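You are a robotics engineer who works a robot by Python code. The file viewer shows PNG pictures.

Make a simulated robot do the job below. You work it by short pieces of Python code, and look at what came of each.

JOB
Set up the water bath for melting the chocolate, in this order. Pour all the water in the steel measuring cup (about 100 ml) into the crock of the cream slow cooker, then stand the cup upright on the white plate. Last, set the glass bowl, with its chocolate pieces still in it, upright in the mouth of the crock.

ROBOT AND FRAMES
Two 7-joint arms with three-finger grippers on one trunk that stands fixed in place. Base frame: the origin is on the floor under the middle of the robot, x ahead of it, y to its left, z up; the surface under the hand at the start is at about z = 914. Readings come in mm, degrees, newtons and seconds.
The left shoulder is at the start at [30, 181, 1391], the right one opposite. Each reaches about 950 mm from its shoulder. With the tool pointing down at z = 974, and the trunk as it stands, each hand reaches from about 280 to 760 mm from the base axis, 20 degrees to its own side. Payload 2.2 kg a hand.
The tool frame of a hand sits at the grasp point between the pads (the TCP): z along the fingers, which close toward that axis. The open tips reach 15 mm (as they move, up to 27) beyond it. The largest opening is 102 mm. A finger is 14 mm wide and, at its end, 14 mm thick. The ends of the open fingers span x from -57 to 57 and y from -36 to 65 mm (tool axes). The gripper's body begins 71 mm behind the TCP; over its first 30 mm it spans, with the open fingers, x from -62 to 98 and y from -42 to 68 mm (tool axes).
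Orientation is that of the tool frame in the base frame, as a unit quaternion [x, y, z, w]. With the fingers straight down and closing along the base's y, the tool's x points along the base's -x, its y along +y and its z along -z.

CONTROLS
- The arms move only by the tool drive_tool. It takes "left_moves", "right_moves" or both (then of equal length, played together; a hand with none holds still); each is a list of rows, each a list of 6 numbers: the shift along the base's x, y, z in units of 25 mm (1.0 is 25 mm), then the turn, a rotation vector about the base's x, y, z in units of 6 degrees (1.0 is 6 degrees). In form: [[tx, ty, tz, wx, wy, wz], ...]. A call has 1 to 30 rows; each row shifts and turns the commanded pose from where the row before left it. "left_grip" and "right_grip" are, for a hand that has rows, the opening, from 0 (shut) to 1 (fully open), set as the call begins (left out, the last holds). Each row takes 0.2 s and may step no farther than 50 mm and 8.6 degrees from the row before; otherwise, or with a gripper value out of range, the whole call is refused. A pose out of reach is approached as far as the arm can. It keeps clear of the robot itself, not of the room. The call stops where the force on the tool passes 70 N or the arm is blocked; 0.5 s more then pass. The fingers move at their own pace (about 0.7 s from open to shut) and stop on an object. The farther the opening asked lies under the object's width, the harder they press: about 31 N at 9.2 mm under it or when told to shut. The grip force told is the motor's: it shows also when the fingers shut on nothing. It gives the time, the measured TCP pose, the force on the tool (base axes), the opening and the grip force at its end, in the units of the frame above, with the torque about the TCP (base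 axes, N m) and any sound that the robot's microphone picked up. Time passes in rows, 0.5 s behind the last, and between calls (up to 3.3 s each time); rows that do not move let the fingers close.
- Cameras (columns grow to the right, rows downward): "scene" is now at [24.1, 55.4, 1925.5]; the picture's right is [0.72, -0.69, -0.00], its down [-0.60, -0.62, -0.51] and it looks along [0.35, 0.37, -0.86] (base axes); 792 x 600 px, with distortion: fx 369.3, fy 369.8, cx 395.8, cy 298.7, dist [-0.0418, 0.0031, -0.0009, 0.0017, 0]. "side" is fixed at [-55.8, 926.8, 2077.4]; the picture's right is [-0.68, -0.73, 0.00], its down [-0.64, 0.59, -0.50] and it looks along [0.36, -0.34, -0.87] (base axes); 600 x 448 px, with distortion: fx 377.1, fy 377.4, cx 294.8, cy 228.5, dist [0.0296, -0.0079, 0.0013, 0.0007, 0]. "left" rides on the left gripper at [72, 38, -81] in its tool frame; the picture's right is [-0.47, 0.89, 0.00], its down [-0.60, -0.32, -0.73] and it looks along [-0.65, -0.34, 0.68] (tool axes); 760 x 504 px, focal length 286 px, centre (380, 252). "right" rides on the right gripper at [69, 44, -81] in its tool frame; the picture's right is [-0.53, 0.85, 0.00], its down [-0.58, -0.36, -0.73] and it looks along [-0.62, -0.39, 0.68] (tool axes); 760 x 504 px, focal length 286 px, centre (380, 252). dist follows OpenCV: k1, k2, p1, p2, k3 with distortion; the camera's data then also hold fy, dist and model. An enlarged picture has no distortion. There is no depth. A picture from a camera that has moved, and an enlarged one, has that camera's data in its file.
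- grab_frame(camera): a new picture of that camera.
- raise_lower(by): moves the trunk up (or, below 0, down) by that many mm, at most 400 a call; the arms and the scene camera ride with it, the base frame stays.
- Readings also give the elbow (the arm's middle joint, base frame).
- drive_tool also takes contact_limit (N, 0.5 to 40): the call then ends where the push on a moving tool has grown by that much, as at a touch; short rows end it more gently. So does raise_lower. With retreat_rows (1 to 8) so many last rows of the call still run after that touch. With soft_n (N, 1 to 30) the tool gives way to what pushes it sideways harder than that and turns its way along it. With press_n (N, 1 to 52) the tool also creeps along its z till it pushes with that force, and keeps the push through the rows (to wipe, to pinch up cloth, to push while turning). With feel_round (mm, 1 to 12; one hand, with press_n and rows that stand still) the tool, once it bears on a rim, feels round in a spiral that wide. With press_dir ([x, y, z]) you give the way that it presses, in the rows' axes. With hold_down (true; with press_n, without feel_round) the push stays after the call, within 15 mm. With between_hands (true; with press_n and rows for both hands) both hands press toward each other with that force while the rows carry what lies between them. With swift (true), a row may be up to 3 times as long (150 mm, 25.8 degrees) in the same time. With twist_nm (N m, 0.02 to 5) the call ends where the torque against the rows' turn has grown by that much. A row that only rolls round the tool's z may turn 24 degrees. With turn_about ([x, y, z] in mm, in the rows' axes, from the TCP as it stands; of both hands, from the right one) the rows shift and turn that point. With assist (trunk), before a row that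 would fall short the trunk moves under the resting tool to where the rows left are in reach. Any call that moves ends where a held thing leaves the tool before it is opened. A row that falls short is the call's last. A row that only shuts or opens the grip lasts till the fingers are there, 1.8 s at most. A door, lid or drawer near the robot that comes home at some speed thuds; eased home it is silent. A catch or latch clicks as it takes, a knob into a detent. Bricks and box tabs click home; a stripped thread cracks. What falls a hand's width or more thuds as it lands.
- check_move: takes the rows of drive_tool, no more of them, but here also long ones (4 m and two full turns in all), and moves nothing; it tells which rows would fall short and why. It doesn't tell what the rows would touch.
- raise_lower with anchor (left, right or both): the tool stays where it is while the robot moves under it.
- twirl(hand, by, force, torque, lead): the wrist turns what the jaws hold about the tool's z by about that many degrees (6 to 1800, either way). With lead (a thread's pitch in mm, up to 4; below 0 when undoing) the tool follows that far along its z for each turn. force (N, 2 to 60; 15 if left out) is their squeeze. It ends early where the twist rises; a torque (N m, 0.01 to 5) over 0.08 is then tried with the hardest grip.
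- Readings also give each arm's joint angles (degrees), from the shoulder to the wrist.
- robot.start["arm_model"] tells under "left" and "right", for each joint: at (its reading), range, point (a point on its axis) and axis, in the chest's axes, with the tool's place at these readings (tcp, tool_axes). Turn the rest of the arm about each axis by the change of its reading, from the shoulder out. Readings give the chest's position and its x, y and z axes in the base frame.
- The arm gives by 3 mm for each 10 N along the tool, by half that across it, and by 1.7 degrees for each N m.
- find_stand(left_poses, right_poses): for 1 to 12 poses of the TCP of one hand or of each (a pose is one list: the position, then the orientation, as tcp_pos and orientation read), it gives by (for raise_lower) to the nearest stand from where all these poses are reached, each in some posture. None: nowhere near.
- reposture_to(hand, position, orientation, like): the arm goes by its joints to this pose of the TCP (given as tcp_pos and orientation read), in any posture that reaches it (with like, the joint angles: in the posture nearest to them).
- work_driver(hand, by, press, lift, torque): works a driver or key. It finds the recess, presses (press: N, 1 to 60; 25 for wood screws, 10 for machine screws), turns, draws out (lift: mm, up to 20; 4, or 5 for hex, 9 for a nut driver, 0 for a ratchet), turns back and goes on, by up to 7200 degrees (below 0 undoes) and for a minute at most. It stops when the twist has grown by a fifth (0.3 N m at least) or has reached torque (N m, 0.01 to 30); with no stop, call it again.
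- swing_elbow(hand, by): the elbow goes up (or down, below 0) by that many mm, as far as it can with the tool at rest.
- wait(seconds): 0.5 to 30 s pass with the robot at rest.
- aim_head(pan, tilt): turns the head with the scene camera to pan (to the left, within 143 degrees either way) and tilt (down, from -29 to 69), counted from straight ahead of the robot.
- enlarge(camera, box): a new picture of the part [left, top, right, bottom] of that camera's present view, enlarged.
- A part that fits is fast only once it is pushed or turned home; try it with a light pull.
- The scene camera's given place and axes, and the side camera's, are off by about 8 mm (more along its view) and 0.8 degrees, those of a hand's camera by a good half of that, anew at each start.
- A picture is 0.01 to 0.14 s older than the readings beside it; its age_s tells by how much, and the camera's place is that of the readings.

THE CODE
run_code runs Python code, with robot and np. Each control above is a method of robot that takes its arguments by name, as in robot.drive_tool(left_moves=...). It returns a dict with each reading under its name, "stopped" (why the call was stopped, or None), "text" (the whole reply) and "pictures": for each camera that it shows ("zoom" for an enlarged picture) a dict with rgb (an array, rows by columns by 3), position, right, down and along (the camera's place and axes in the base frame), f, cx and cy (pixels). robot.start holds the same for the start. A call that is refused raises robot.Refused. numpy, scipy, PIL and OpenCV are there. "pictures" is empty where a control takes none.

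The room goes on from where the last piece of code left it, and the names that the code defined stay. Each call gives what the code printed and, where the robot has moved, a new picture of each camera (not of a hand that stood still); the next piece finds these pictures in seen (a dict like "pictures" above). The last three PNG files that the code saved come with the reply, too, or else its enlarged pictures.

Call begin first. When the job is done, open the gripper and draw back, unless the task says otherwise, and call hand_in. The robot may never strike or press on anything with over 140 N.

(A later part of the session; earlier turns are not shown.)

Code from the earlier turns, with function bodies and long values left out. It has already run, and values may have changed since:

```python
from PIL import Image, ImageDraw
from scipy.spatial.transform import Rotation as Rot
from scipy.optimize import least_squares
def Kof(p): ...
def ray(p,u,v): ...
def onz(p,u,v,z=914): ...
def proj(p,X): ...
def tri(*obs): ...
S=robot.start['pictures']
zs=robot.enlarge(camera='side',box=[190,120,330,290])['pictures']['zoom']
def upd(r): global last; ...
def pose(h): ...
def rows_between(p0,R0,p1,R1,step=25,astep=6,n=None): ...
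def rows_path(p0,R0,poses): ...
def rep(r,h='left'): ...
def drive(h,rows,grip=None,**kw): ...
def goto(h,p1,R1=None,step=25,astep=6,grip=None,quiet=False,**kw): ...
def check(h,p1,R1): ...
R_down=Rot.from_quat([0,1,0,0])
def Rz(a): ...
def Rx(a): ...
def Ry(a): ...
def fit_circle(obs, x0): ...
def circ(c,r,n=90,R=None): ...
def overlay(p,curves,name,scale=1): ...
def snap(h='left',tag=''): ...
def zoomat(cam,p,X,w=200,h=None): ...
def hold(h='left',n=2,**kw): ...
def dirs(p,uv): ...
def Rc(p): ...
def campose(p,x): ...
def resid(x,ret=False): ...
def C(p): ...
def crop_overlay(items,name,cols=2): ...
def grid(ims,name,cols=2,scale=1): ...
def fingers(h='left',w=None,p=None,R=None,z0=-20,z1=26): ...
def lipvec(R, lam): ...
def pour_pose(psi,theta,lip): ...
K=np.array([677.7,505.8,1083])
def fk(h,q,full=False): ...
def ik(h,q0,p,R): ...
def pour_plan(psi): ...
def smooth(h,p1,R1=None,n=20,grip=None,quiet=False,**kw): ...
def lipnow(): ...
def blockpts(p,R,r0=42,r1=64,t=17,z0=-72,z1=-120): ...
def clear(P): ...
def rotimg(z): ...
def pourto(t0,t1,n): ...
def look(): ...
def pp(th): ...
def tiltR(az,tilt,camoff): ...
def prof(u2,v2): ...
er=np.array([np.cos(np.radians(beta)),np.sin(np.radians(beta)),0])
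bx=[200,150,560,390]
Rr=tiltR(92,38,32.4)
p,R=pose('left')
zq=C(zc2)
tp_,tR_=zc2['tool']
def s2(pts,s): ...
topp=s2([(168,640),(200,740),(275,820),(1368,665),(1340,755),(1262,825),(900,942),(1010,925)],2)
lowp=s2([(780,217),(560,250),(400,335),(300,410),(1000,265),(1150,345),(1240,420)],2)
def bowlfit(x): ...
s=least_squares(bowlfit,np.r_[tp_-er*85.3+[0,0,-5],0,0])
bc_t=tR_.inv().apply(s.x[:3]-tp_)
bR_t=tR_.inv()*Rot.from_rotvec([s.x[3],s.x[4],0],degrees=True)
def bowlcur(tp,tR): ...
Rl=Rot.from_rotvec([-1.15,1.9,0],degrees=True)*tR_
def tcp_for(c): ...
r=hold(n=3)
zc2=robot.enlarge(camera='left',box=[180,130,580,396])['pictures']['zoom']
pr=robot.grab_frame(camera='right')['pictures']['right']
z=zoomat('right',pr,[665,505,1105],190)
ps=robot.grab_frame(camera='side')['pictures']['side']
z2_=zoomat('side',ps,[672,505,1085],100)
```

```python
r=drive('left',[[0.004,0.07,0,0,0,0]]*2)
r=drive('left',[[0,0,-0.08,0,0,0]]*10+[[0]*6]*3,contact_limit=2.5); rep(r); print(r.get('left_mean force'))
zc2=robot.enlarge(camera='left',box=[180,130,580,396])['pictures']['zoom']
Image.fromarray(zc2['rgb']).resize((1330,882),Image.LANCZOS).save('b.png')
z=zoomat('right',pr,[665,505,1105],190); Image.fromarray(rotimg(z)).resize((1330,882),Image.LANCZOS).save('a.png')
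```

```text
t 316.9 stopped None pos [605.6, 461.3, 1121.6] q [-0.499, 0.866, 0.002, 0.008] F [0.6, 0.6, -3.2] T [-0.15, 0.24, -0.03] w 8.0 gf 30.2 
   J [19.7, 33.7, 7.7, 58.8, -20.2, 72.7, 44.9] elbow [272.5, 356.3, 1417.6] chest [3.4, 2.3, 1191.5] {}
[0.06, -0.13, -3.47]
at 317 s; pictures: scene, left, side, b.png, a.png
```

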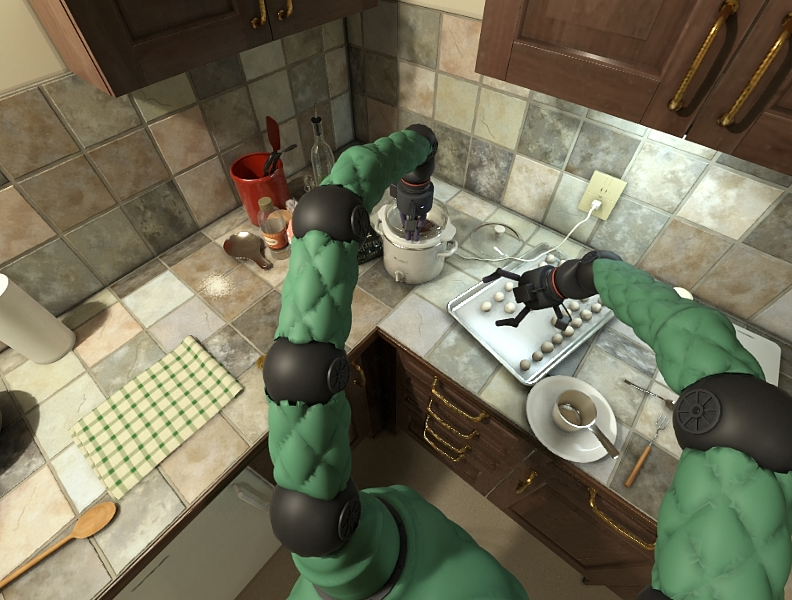

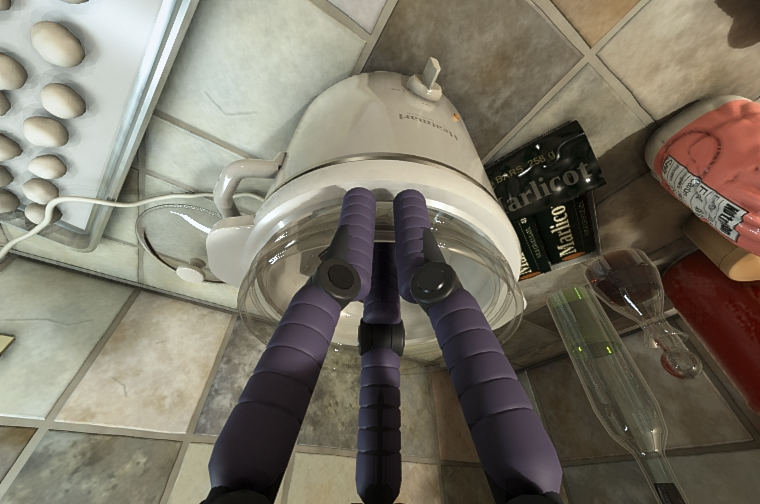

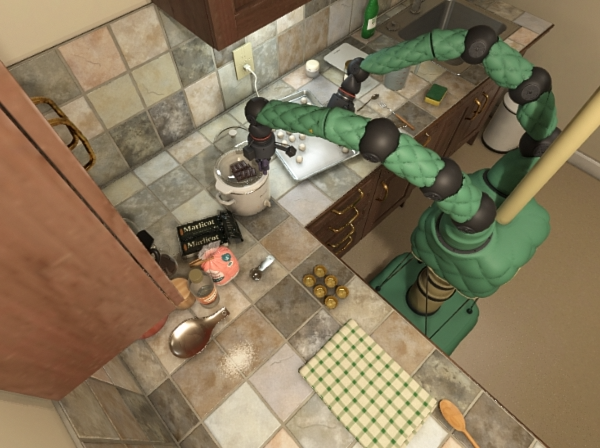

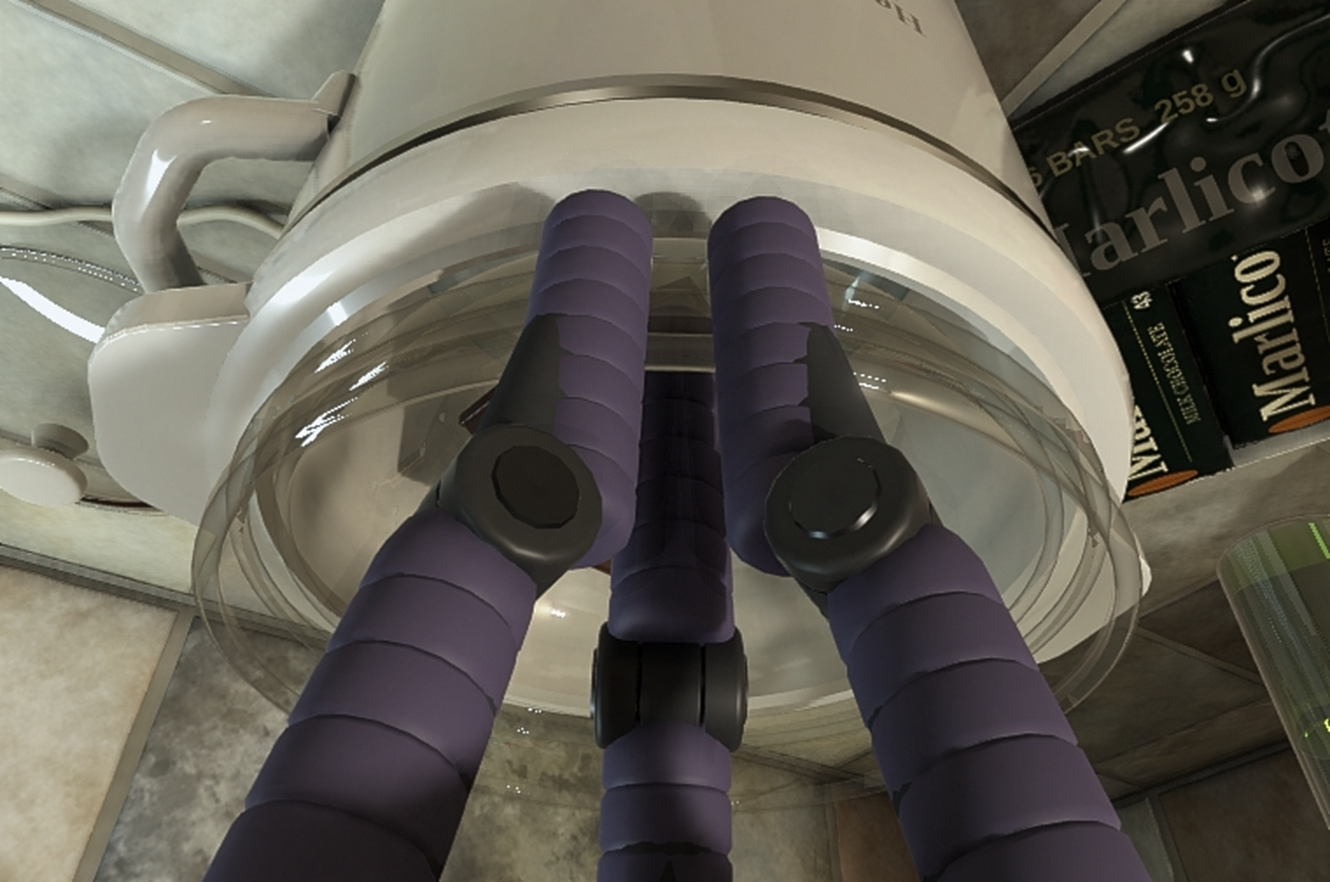

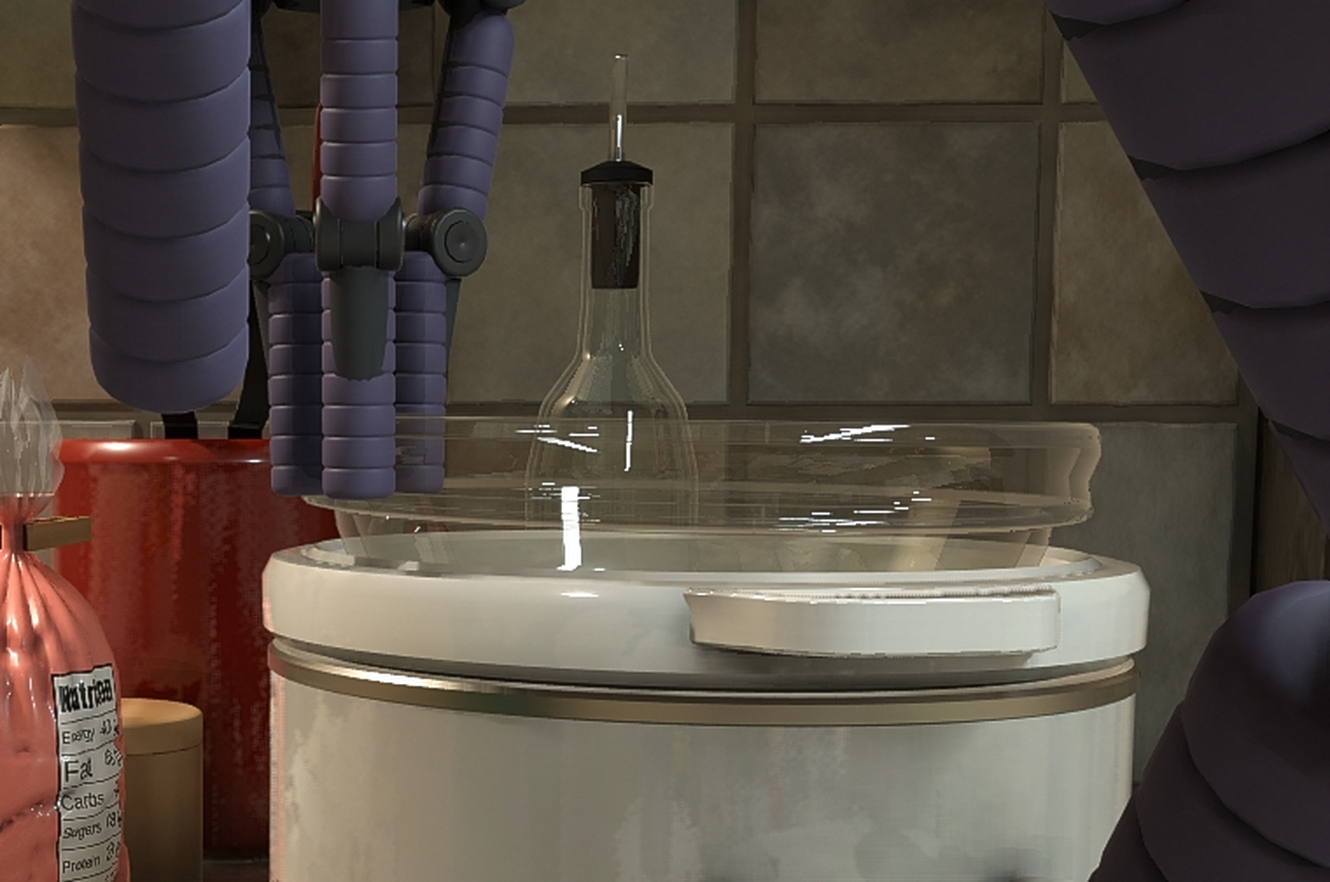

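```python
r=drive('left',[[0.03,0.01,0,0,0,0]]*2)
r=drive('left',[[0,0,-0.03,0,0,0]]*20,contact_limit=3); rep(r)
r=hold(n=4); rep(r); print(r.get('left_mean force'))
z=zoomat('right',pr,[665,505,1105],190); Image.fromarray(rotimg(z)).resize((1330,882),Image.LANCZOS).save('a.png')
```

```text
t 321.5 stopped stopped in row 16 (left hand): the force on the tool changed by as much as was asked; the commanded pose now lies on the row's line, as far along as the tool got pos [606.3, 463.2, 1111.7] q [-0.499, 0.867, 0.0, 0.007] F [-0.1, -0.7, -0.9] T [-0.13, 0.11, -0.02] w 7.6 gf 30.6 
   J [20.2, 34.3, 8.1, 58.7, -20.0, 71.7, 44.6] elbow [273.4, 357.3, 1416.0] chest [3.4, 2.2, 1191.5] {}
t 322.3 stopped None pos [606.3, 463.2, 1111.7] q [-0.499, 0.867, 0.0, 0.007] F [-0.7, -0.2, -2.5] T [-0.1, 0.18, -0.03] w 7.6 gf 30.8 
   J [20.2, 34.3, 8.1, 58.7, -20.0, 71.7, 44.6] elbow [273.4, 357.3, 1416.0] chest [3.4, 2.2, 1191.5] {}
[0.28, 0.18, -2.35]
at 322 s; pictures: scene, left, side, a.png
```

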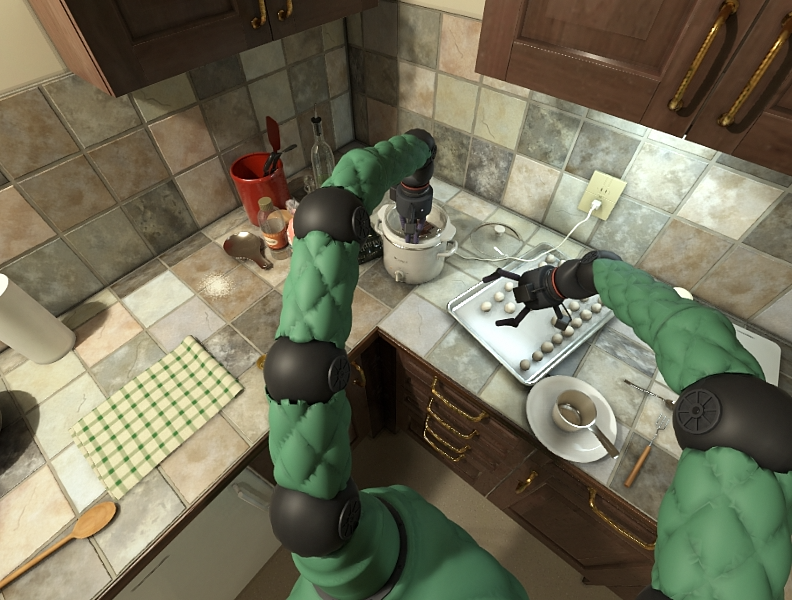

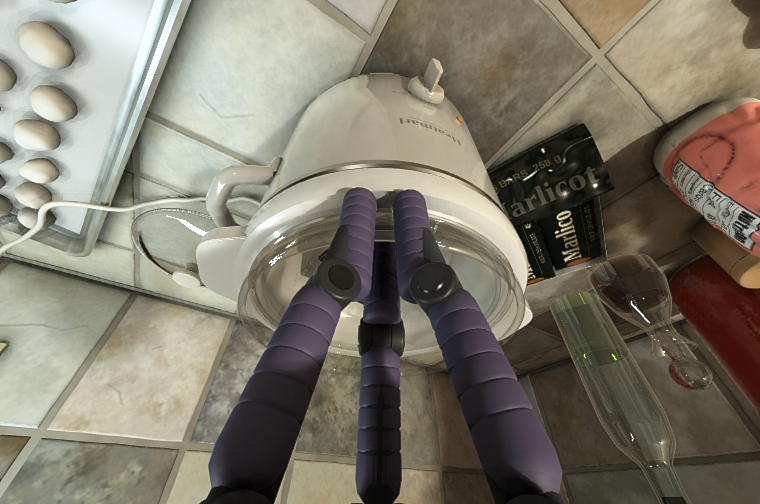

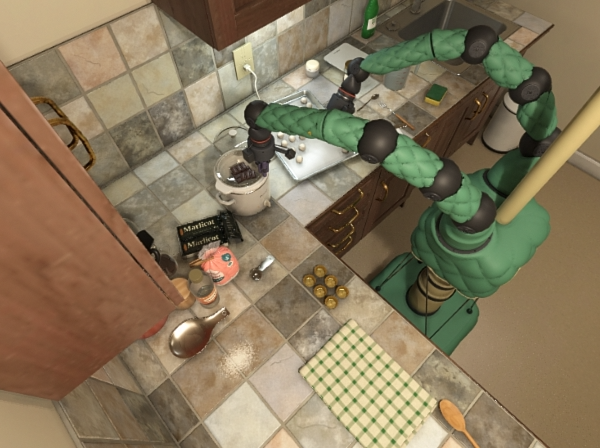

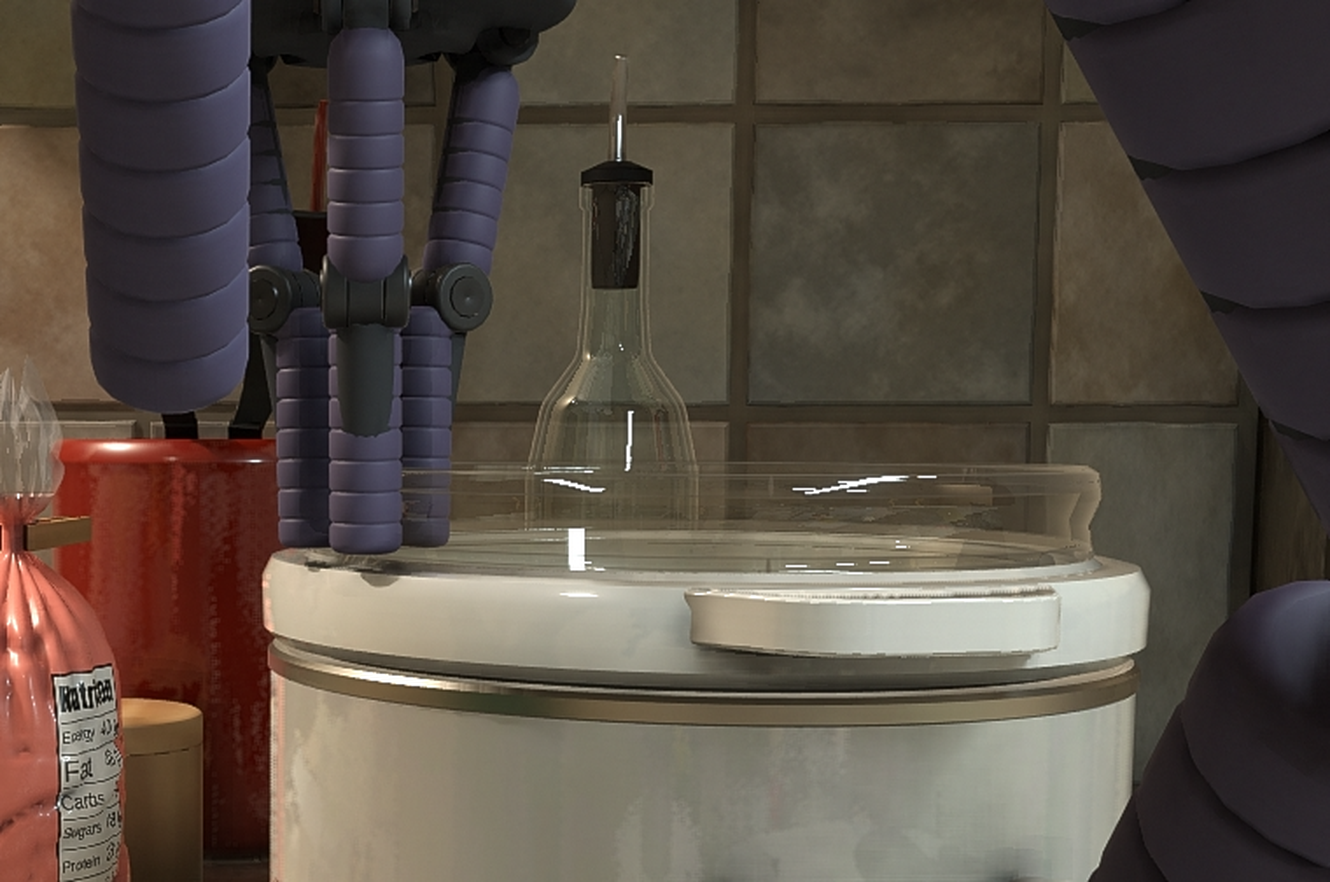

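```python
r=drive('left',[[0,0,-0.012,0,0,0]]*2+[[0]*6]*4); rep(r); print(r.get('left_mean force'))
r=hold(n=4,grip=0.15); rep(r); print(r.get('left_mean force'))
r=hold(n=4,grip=0.24); rep(r); print(r.get('left_mean force'))
za=zoomat('right',pr,[665,505,1105],190)
r=drive('left',[[0,0,0.12,0,0,0]]*12,contact_limit=2.5); rep(r)
zb=zoomat('right',pr,[665,505,1105],190)
grid([rotimg(za),rotimg(zb)],'g1.png'); print(r['text'][-400:])
```

```text
t 323.6 stopped None pos [606.3, 463.2, 1111.7] q [-0.499, 0.867, 0.0, 0.007] F [-1.2, -0.3, -2.4] T [-0.12, 0.11, -0.05] w 7.6 gf 31.1 
   J [20.2, 34.3, 8.1, 58.7, -20.0, 71.7, 44.6] elbow [273.4, 357.3, 1416.0] chest [3.4, 2.2, 1191.5] {}
[0.09, -0.12, -2.66]
t 325.0 stopped None pos [606.2, 463.3, 1112.0] q [-0.499, 0.867, 0.0, 0.007] F [-0.3, -0.1, 0.7] T [-0.02, 0.01, -0.02] w 12.7 gf 0.1 
   J [20.2, 34.4, 8.0, 58.6, -20.0, 71.8, 44.5] elbow [274.0, 354.2, 1415.7] chest [3.1, 2.0, 1191.6] {}
[-0.2, -0.09, -0.28]
t 326.4 stopped None pos [606.4, 463.4, 1112.1] q [-0.499, 0.867, 0.0, 0.006] F [-0.3, -1.0, 2.0] T [-0.03, 0.0, 0.01] w 22.9 gf 0.0 
   J [20.3, 34.6, 8.0, 58.4, -19.9, 72.0, 44.4] elbow [275.2, 357.9, 1413.8] chest [5.0, 2.6, 1192.1] {}
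[-0.3, -0.18, 2.15]
t 329.2 stopped None pos [607.3, 462.0, 1148.1] q [-0.499, 0.867, 0.0, 0.006] F [0.9, 0.1, -0.8] T [-0.04, -0.01, -0.03] w 22.9 gf 0.0 
   J [19.0, 34.2, 6.1, 56.4, -19.7, 76.4, 44.2] elbow [272.3, 353.1, 1421.6] chest [5.2, 2.9, 1192.1] {}
_gripper_width: 99.6
right_gripper_force: 0.1
right_joint angles: [-23.2, 44.4, 19.1, 65.0, 23.3, 47.8, -116.5]
right_elbow: [320.1, -126.6, 1406.6]
left joints allow a turn about the tool's z of: [210.0, -130.0]
trunk travel left (down, up): [-278.0, 262.0]
chest position: [5.2, 2.9, 1192.1]
chest axes: [[1.0, 0.0, -0.0038], [0.0, 1.0, -0.0017], [0.0038, 0.0017, 1.0]]
head pan, tilt: [40.0, 52.1]
at 329 s; pictures: scene, left, side, g1.png
```

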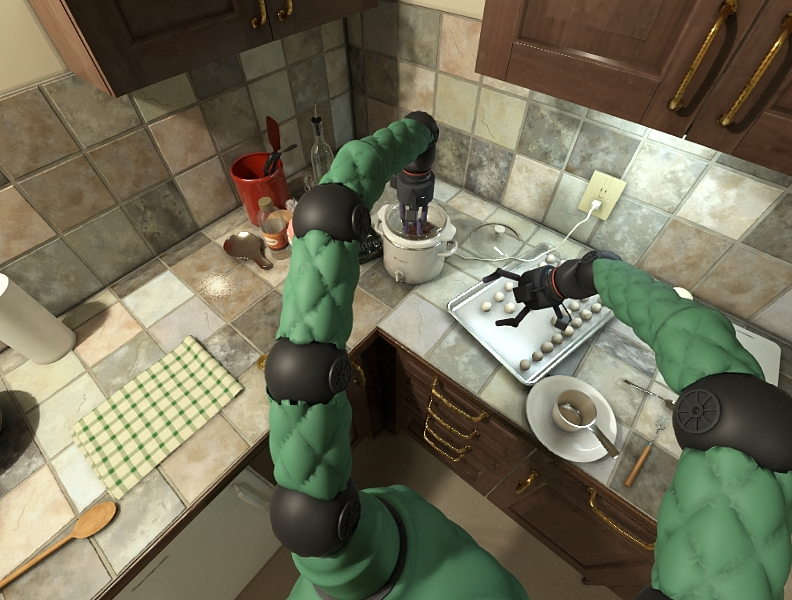

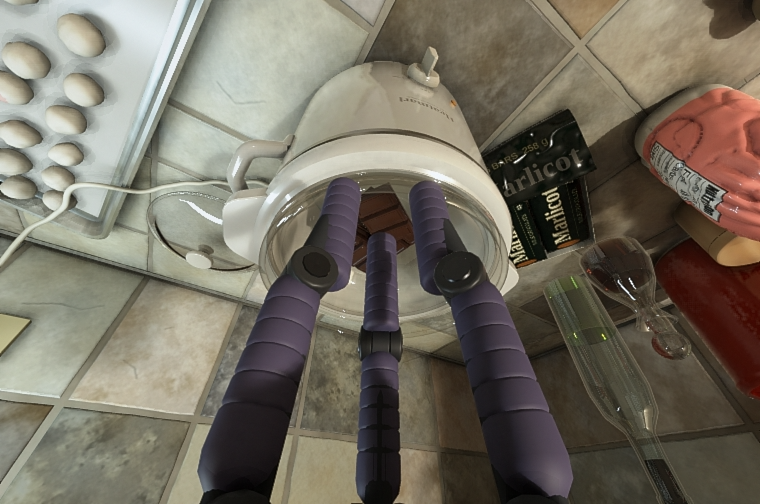

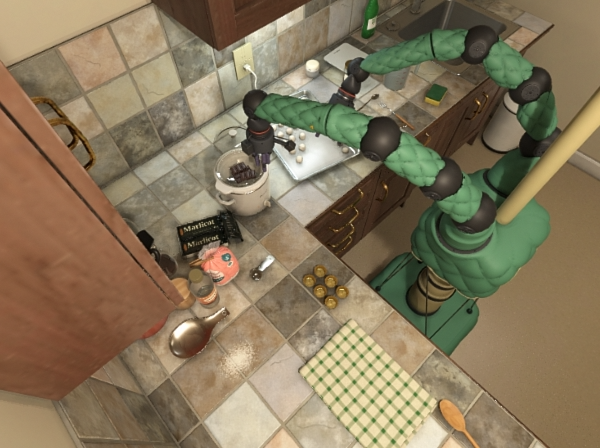

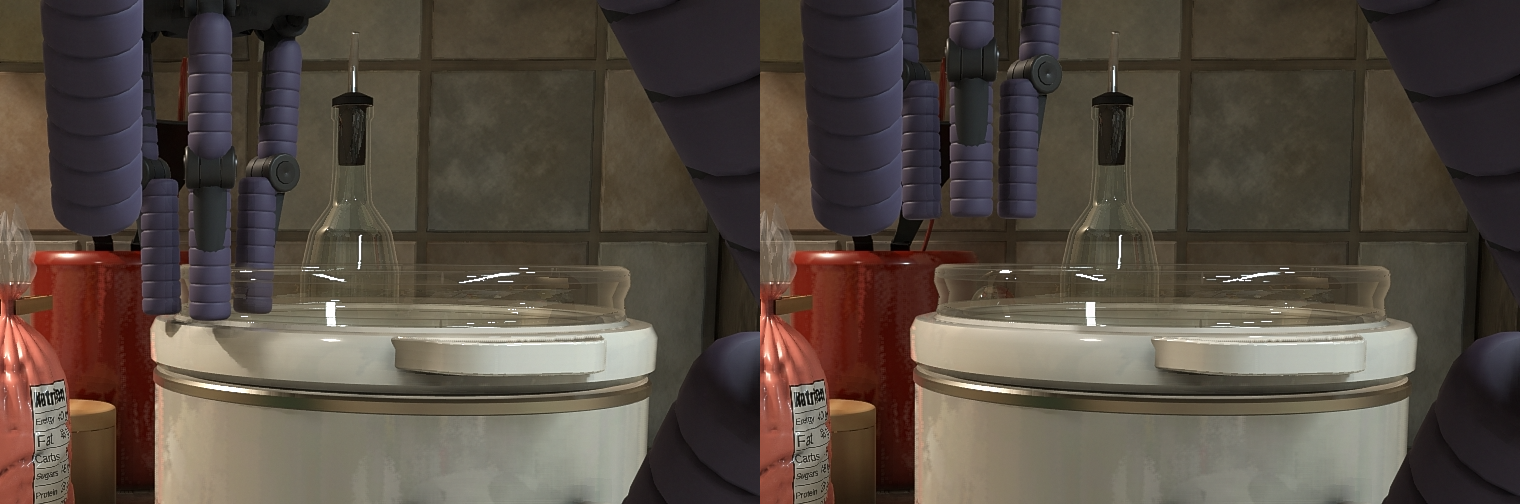

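```python
goto('left',[570,460,1230],Rz(60)*R_down,step=15)
goto('left',[500,420,1260],Rz(55)*R_down,step=15,grip=1.0); hold()
pl=snap(); zf=zoomat('left',pl,[678,506,1040],330)
goto('right',[480,-50,1220],Rz(110)*R_down,step=18,astep=5)
goto('right',[380,-260,1240],Rz(60)*R_down,step=22,astep=6)
goto('left',[250,500,1250],Rz(30)*R_down,step=22)
r=upd(robot.raise_lower(by=150)); r=upd(robot.wait(seconds=3)); rep(r); rep(r,'right')
ps=robot.grab_frame(camera='side')['pictures']['side']
zs_end=robot.enlarge(camera='side',box=[190,120,330,290])['pictures']['zoom']
sc=robot.grab_frame(camera='scene')['pictures']['scene']
zp=zoomat('scene',sc,[520,-60,950],150); zk=zoomat('scene',sc,[678,506,1000],190)
grid([S['side']['rgb'],ps['rgb'],zs['rgb'],zs_end['rgb']],'g1.png')
grid([zk['rgb'],zp['rgb']],'g2.png'); Image.fromarray(rotimg(zf)).save('a.png')
```

```text
t 331.0 stopped None pos [571.8, 460.1, 1229.7] q [-0.498, 0.867, -0.001, 0.002] F [0.7, -1.6, 0.1] T [0.03, -0.01, 0.02] w 22.9 gf 0.0 
   J [17.4, 27.2, 3.9, 58.6, -19.2, 84.0, 43.3] elbow [235.5, 346.5, 1461.2] chest [4.9, 2.9, 1192.1] {}
t 332.8 stopped None pos [497.9, 418.9, 1259.6] q [-0.463, 0.886, 0.001, -0.002] F [-0.5, -1.2, 0.7] T [0.0, -0.03, 0.0] w 99.7 gf 0.0 
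   J [14.4, 11.0, 7.9, 75.4, -19.8, 81.2, 43.0] elbow [155.2, 331.9, 1510.6] chest [4.6, 2.6, 1192.1] {}
t 337.1 stopped None pos [482.5, -48.1, 1217.5] q [0.819, -0.574, 0.001, -0.002] F [0.3, 0.1, 0.2] T [-0.01, -0.01, -0.01] w 99.6 gf 0.1 
   J [-25.2, 13.5, 16.8, 87.8, -19.1, 71.3, -77.2] elbow [184.1, -223.6, 1524.5] chest [2.4, 1.3, 1191.3] {}
t 340.0 stopped None pos [376.6, -263.8, 1240.1] q [-0.501, 0.865, 0.0, 0.0] F [0.1, -1.0, 0.3] T [-0.03, 0.02, 0.03] w 99.6 gf 0.0 
   J [-2.7, -12.9, 16.2, 106.1, -21.0, 72.7, -50.8] elbow [37.1, -305.7, 1538.6] chest [3.8, 0.6, 1192.7] {}
t 343.4 stopped None pos [248.6, 498.4, 1250.0] q [-0.262, 0.965, 0.0, 0.001] F [0.0, -0.3, 0.2] T [0.0, 0.01, -0.02] w 99.7 gf 0.0 
   J [42.5, -19.2, 10.2, 103.6, -15.4, 71.9, -9.1] elbow [-9.7, 272.8, 1550.1] chest [0.9, 1.3, 1192.9] {}
t 348.9 stopped None pos [250.6, 499.2, 1399.9] q [-0.262, 0.965, 0.0, 0.001] F [-0.2, 0.7, -0.8] T [-0.01, 0.0, 0.05] w 99.7 gf 0.0 
   J [42.6, -18.0, 8.2, 104.5, -15.4, 71.9, -9.1] elbow [-11.1, 275.1, 1699.5] chest [1.4, 0.5, 1340.9] {}
t 348.9 stopped None pos [378.1, -263.7, 1389.5] q [-0.501, 0.865, -0.001, -0.002] F [-0.8, 0.5, -0.2] T [-0.02, -0.02, 0.01] w 99.6 gf 0.1 
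   J [-2.9, -11.7, 14.1, 107.1, -21.2, 72.7, -50.6] elbow [39.4, -305.1, 1687.4] chest [1.4, 0.5, 1340.9] {}
at 349 s; pictures: scene, right, left, side, g1.png, g2.png, a.png
```

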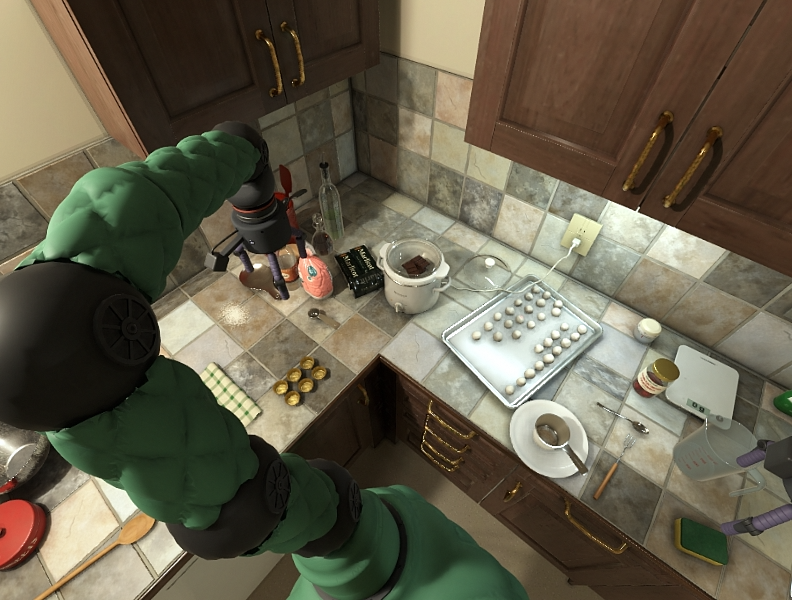

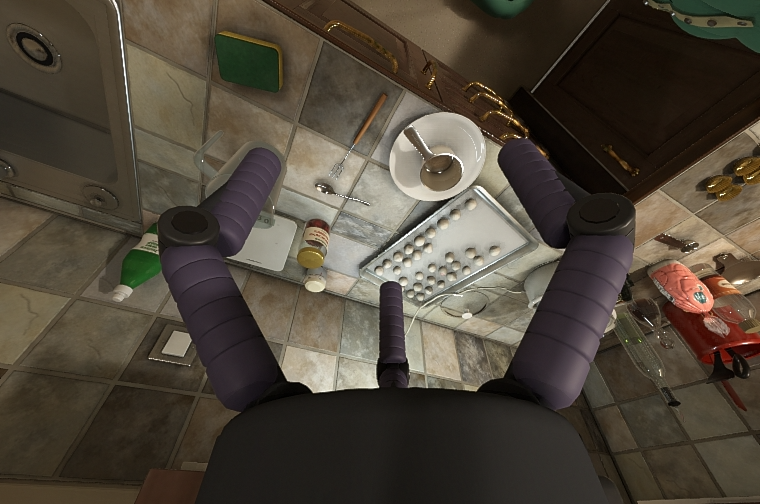

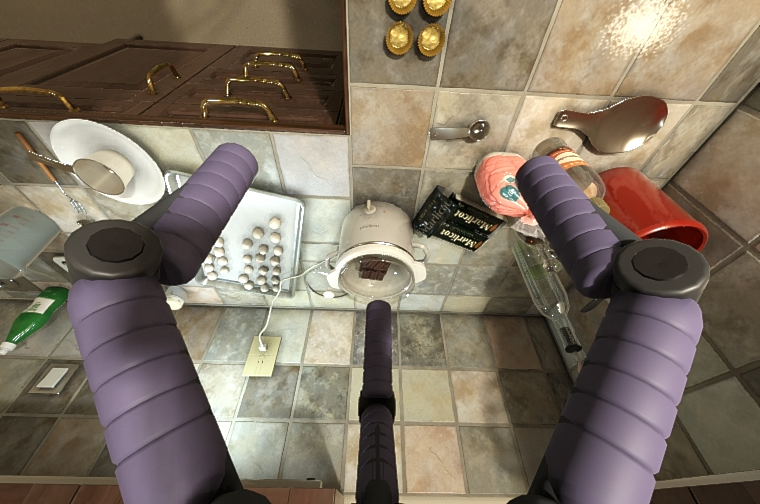

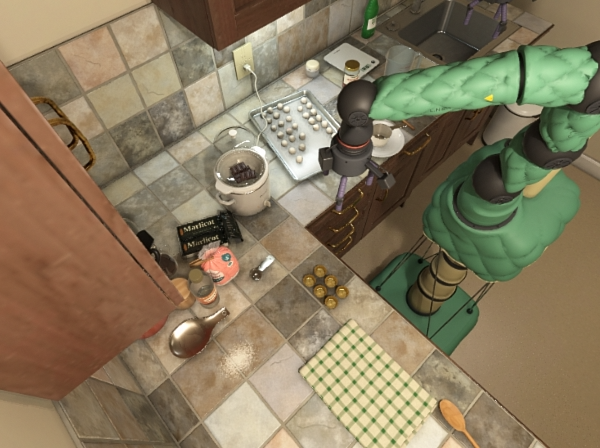

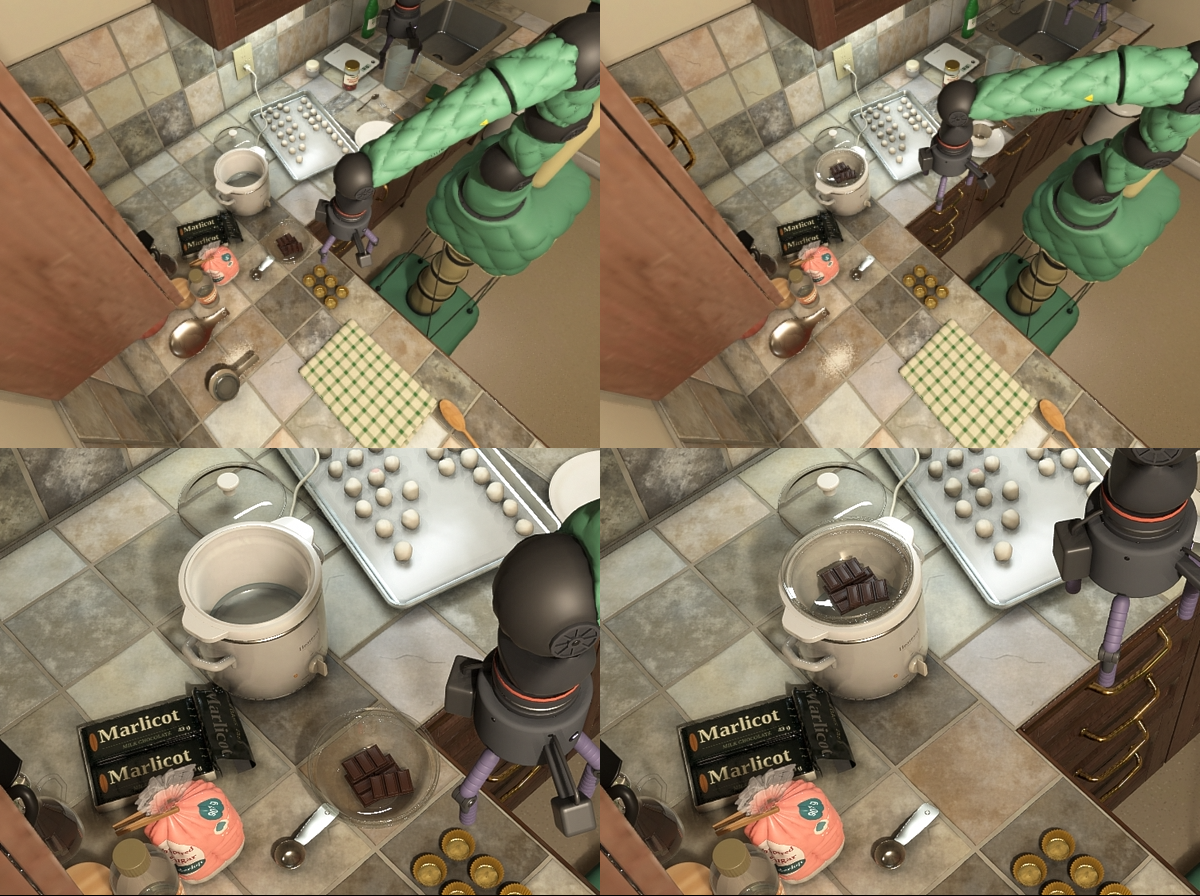

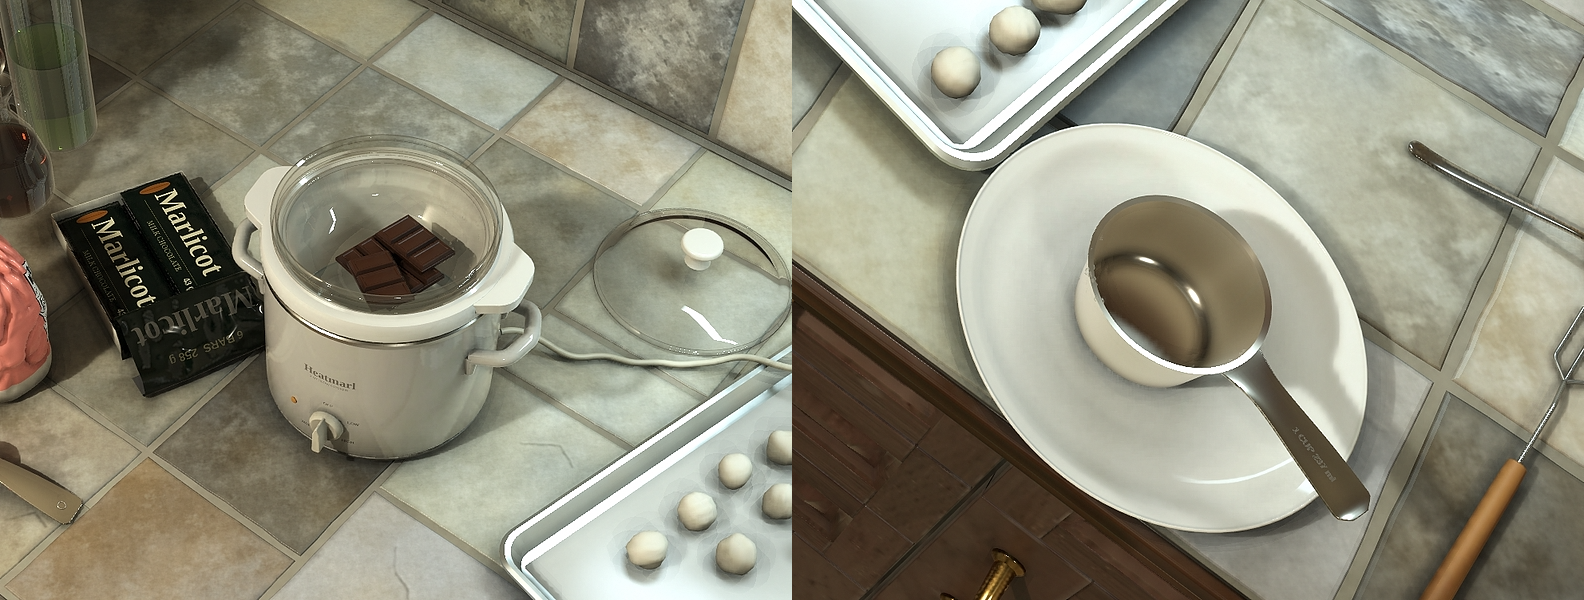

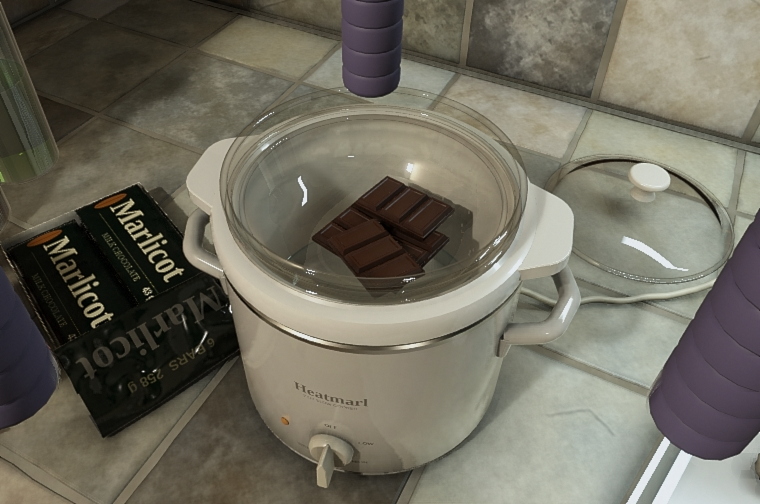

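Request:
hand_in()

```text
Handed in.
```

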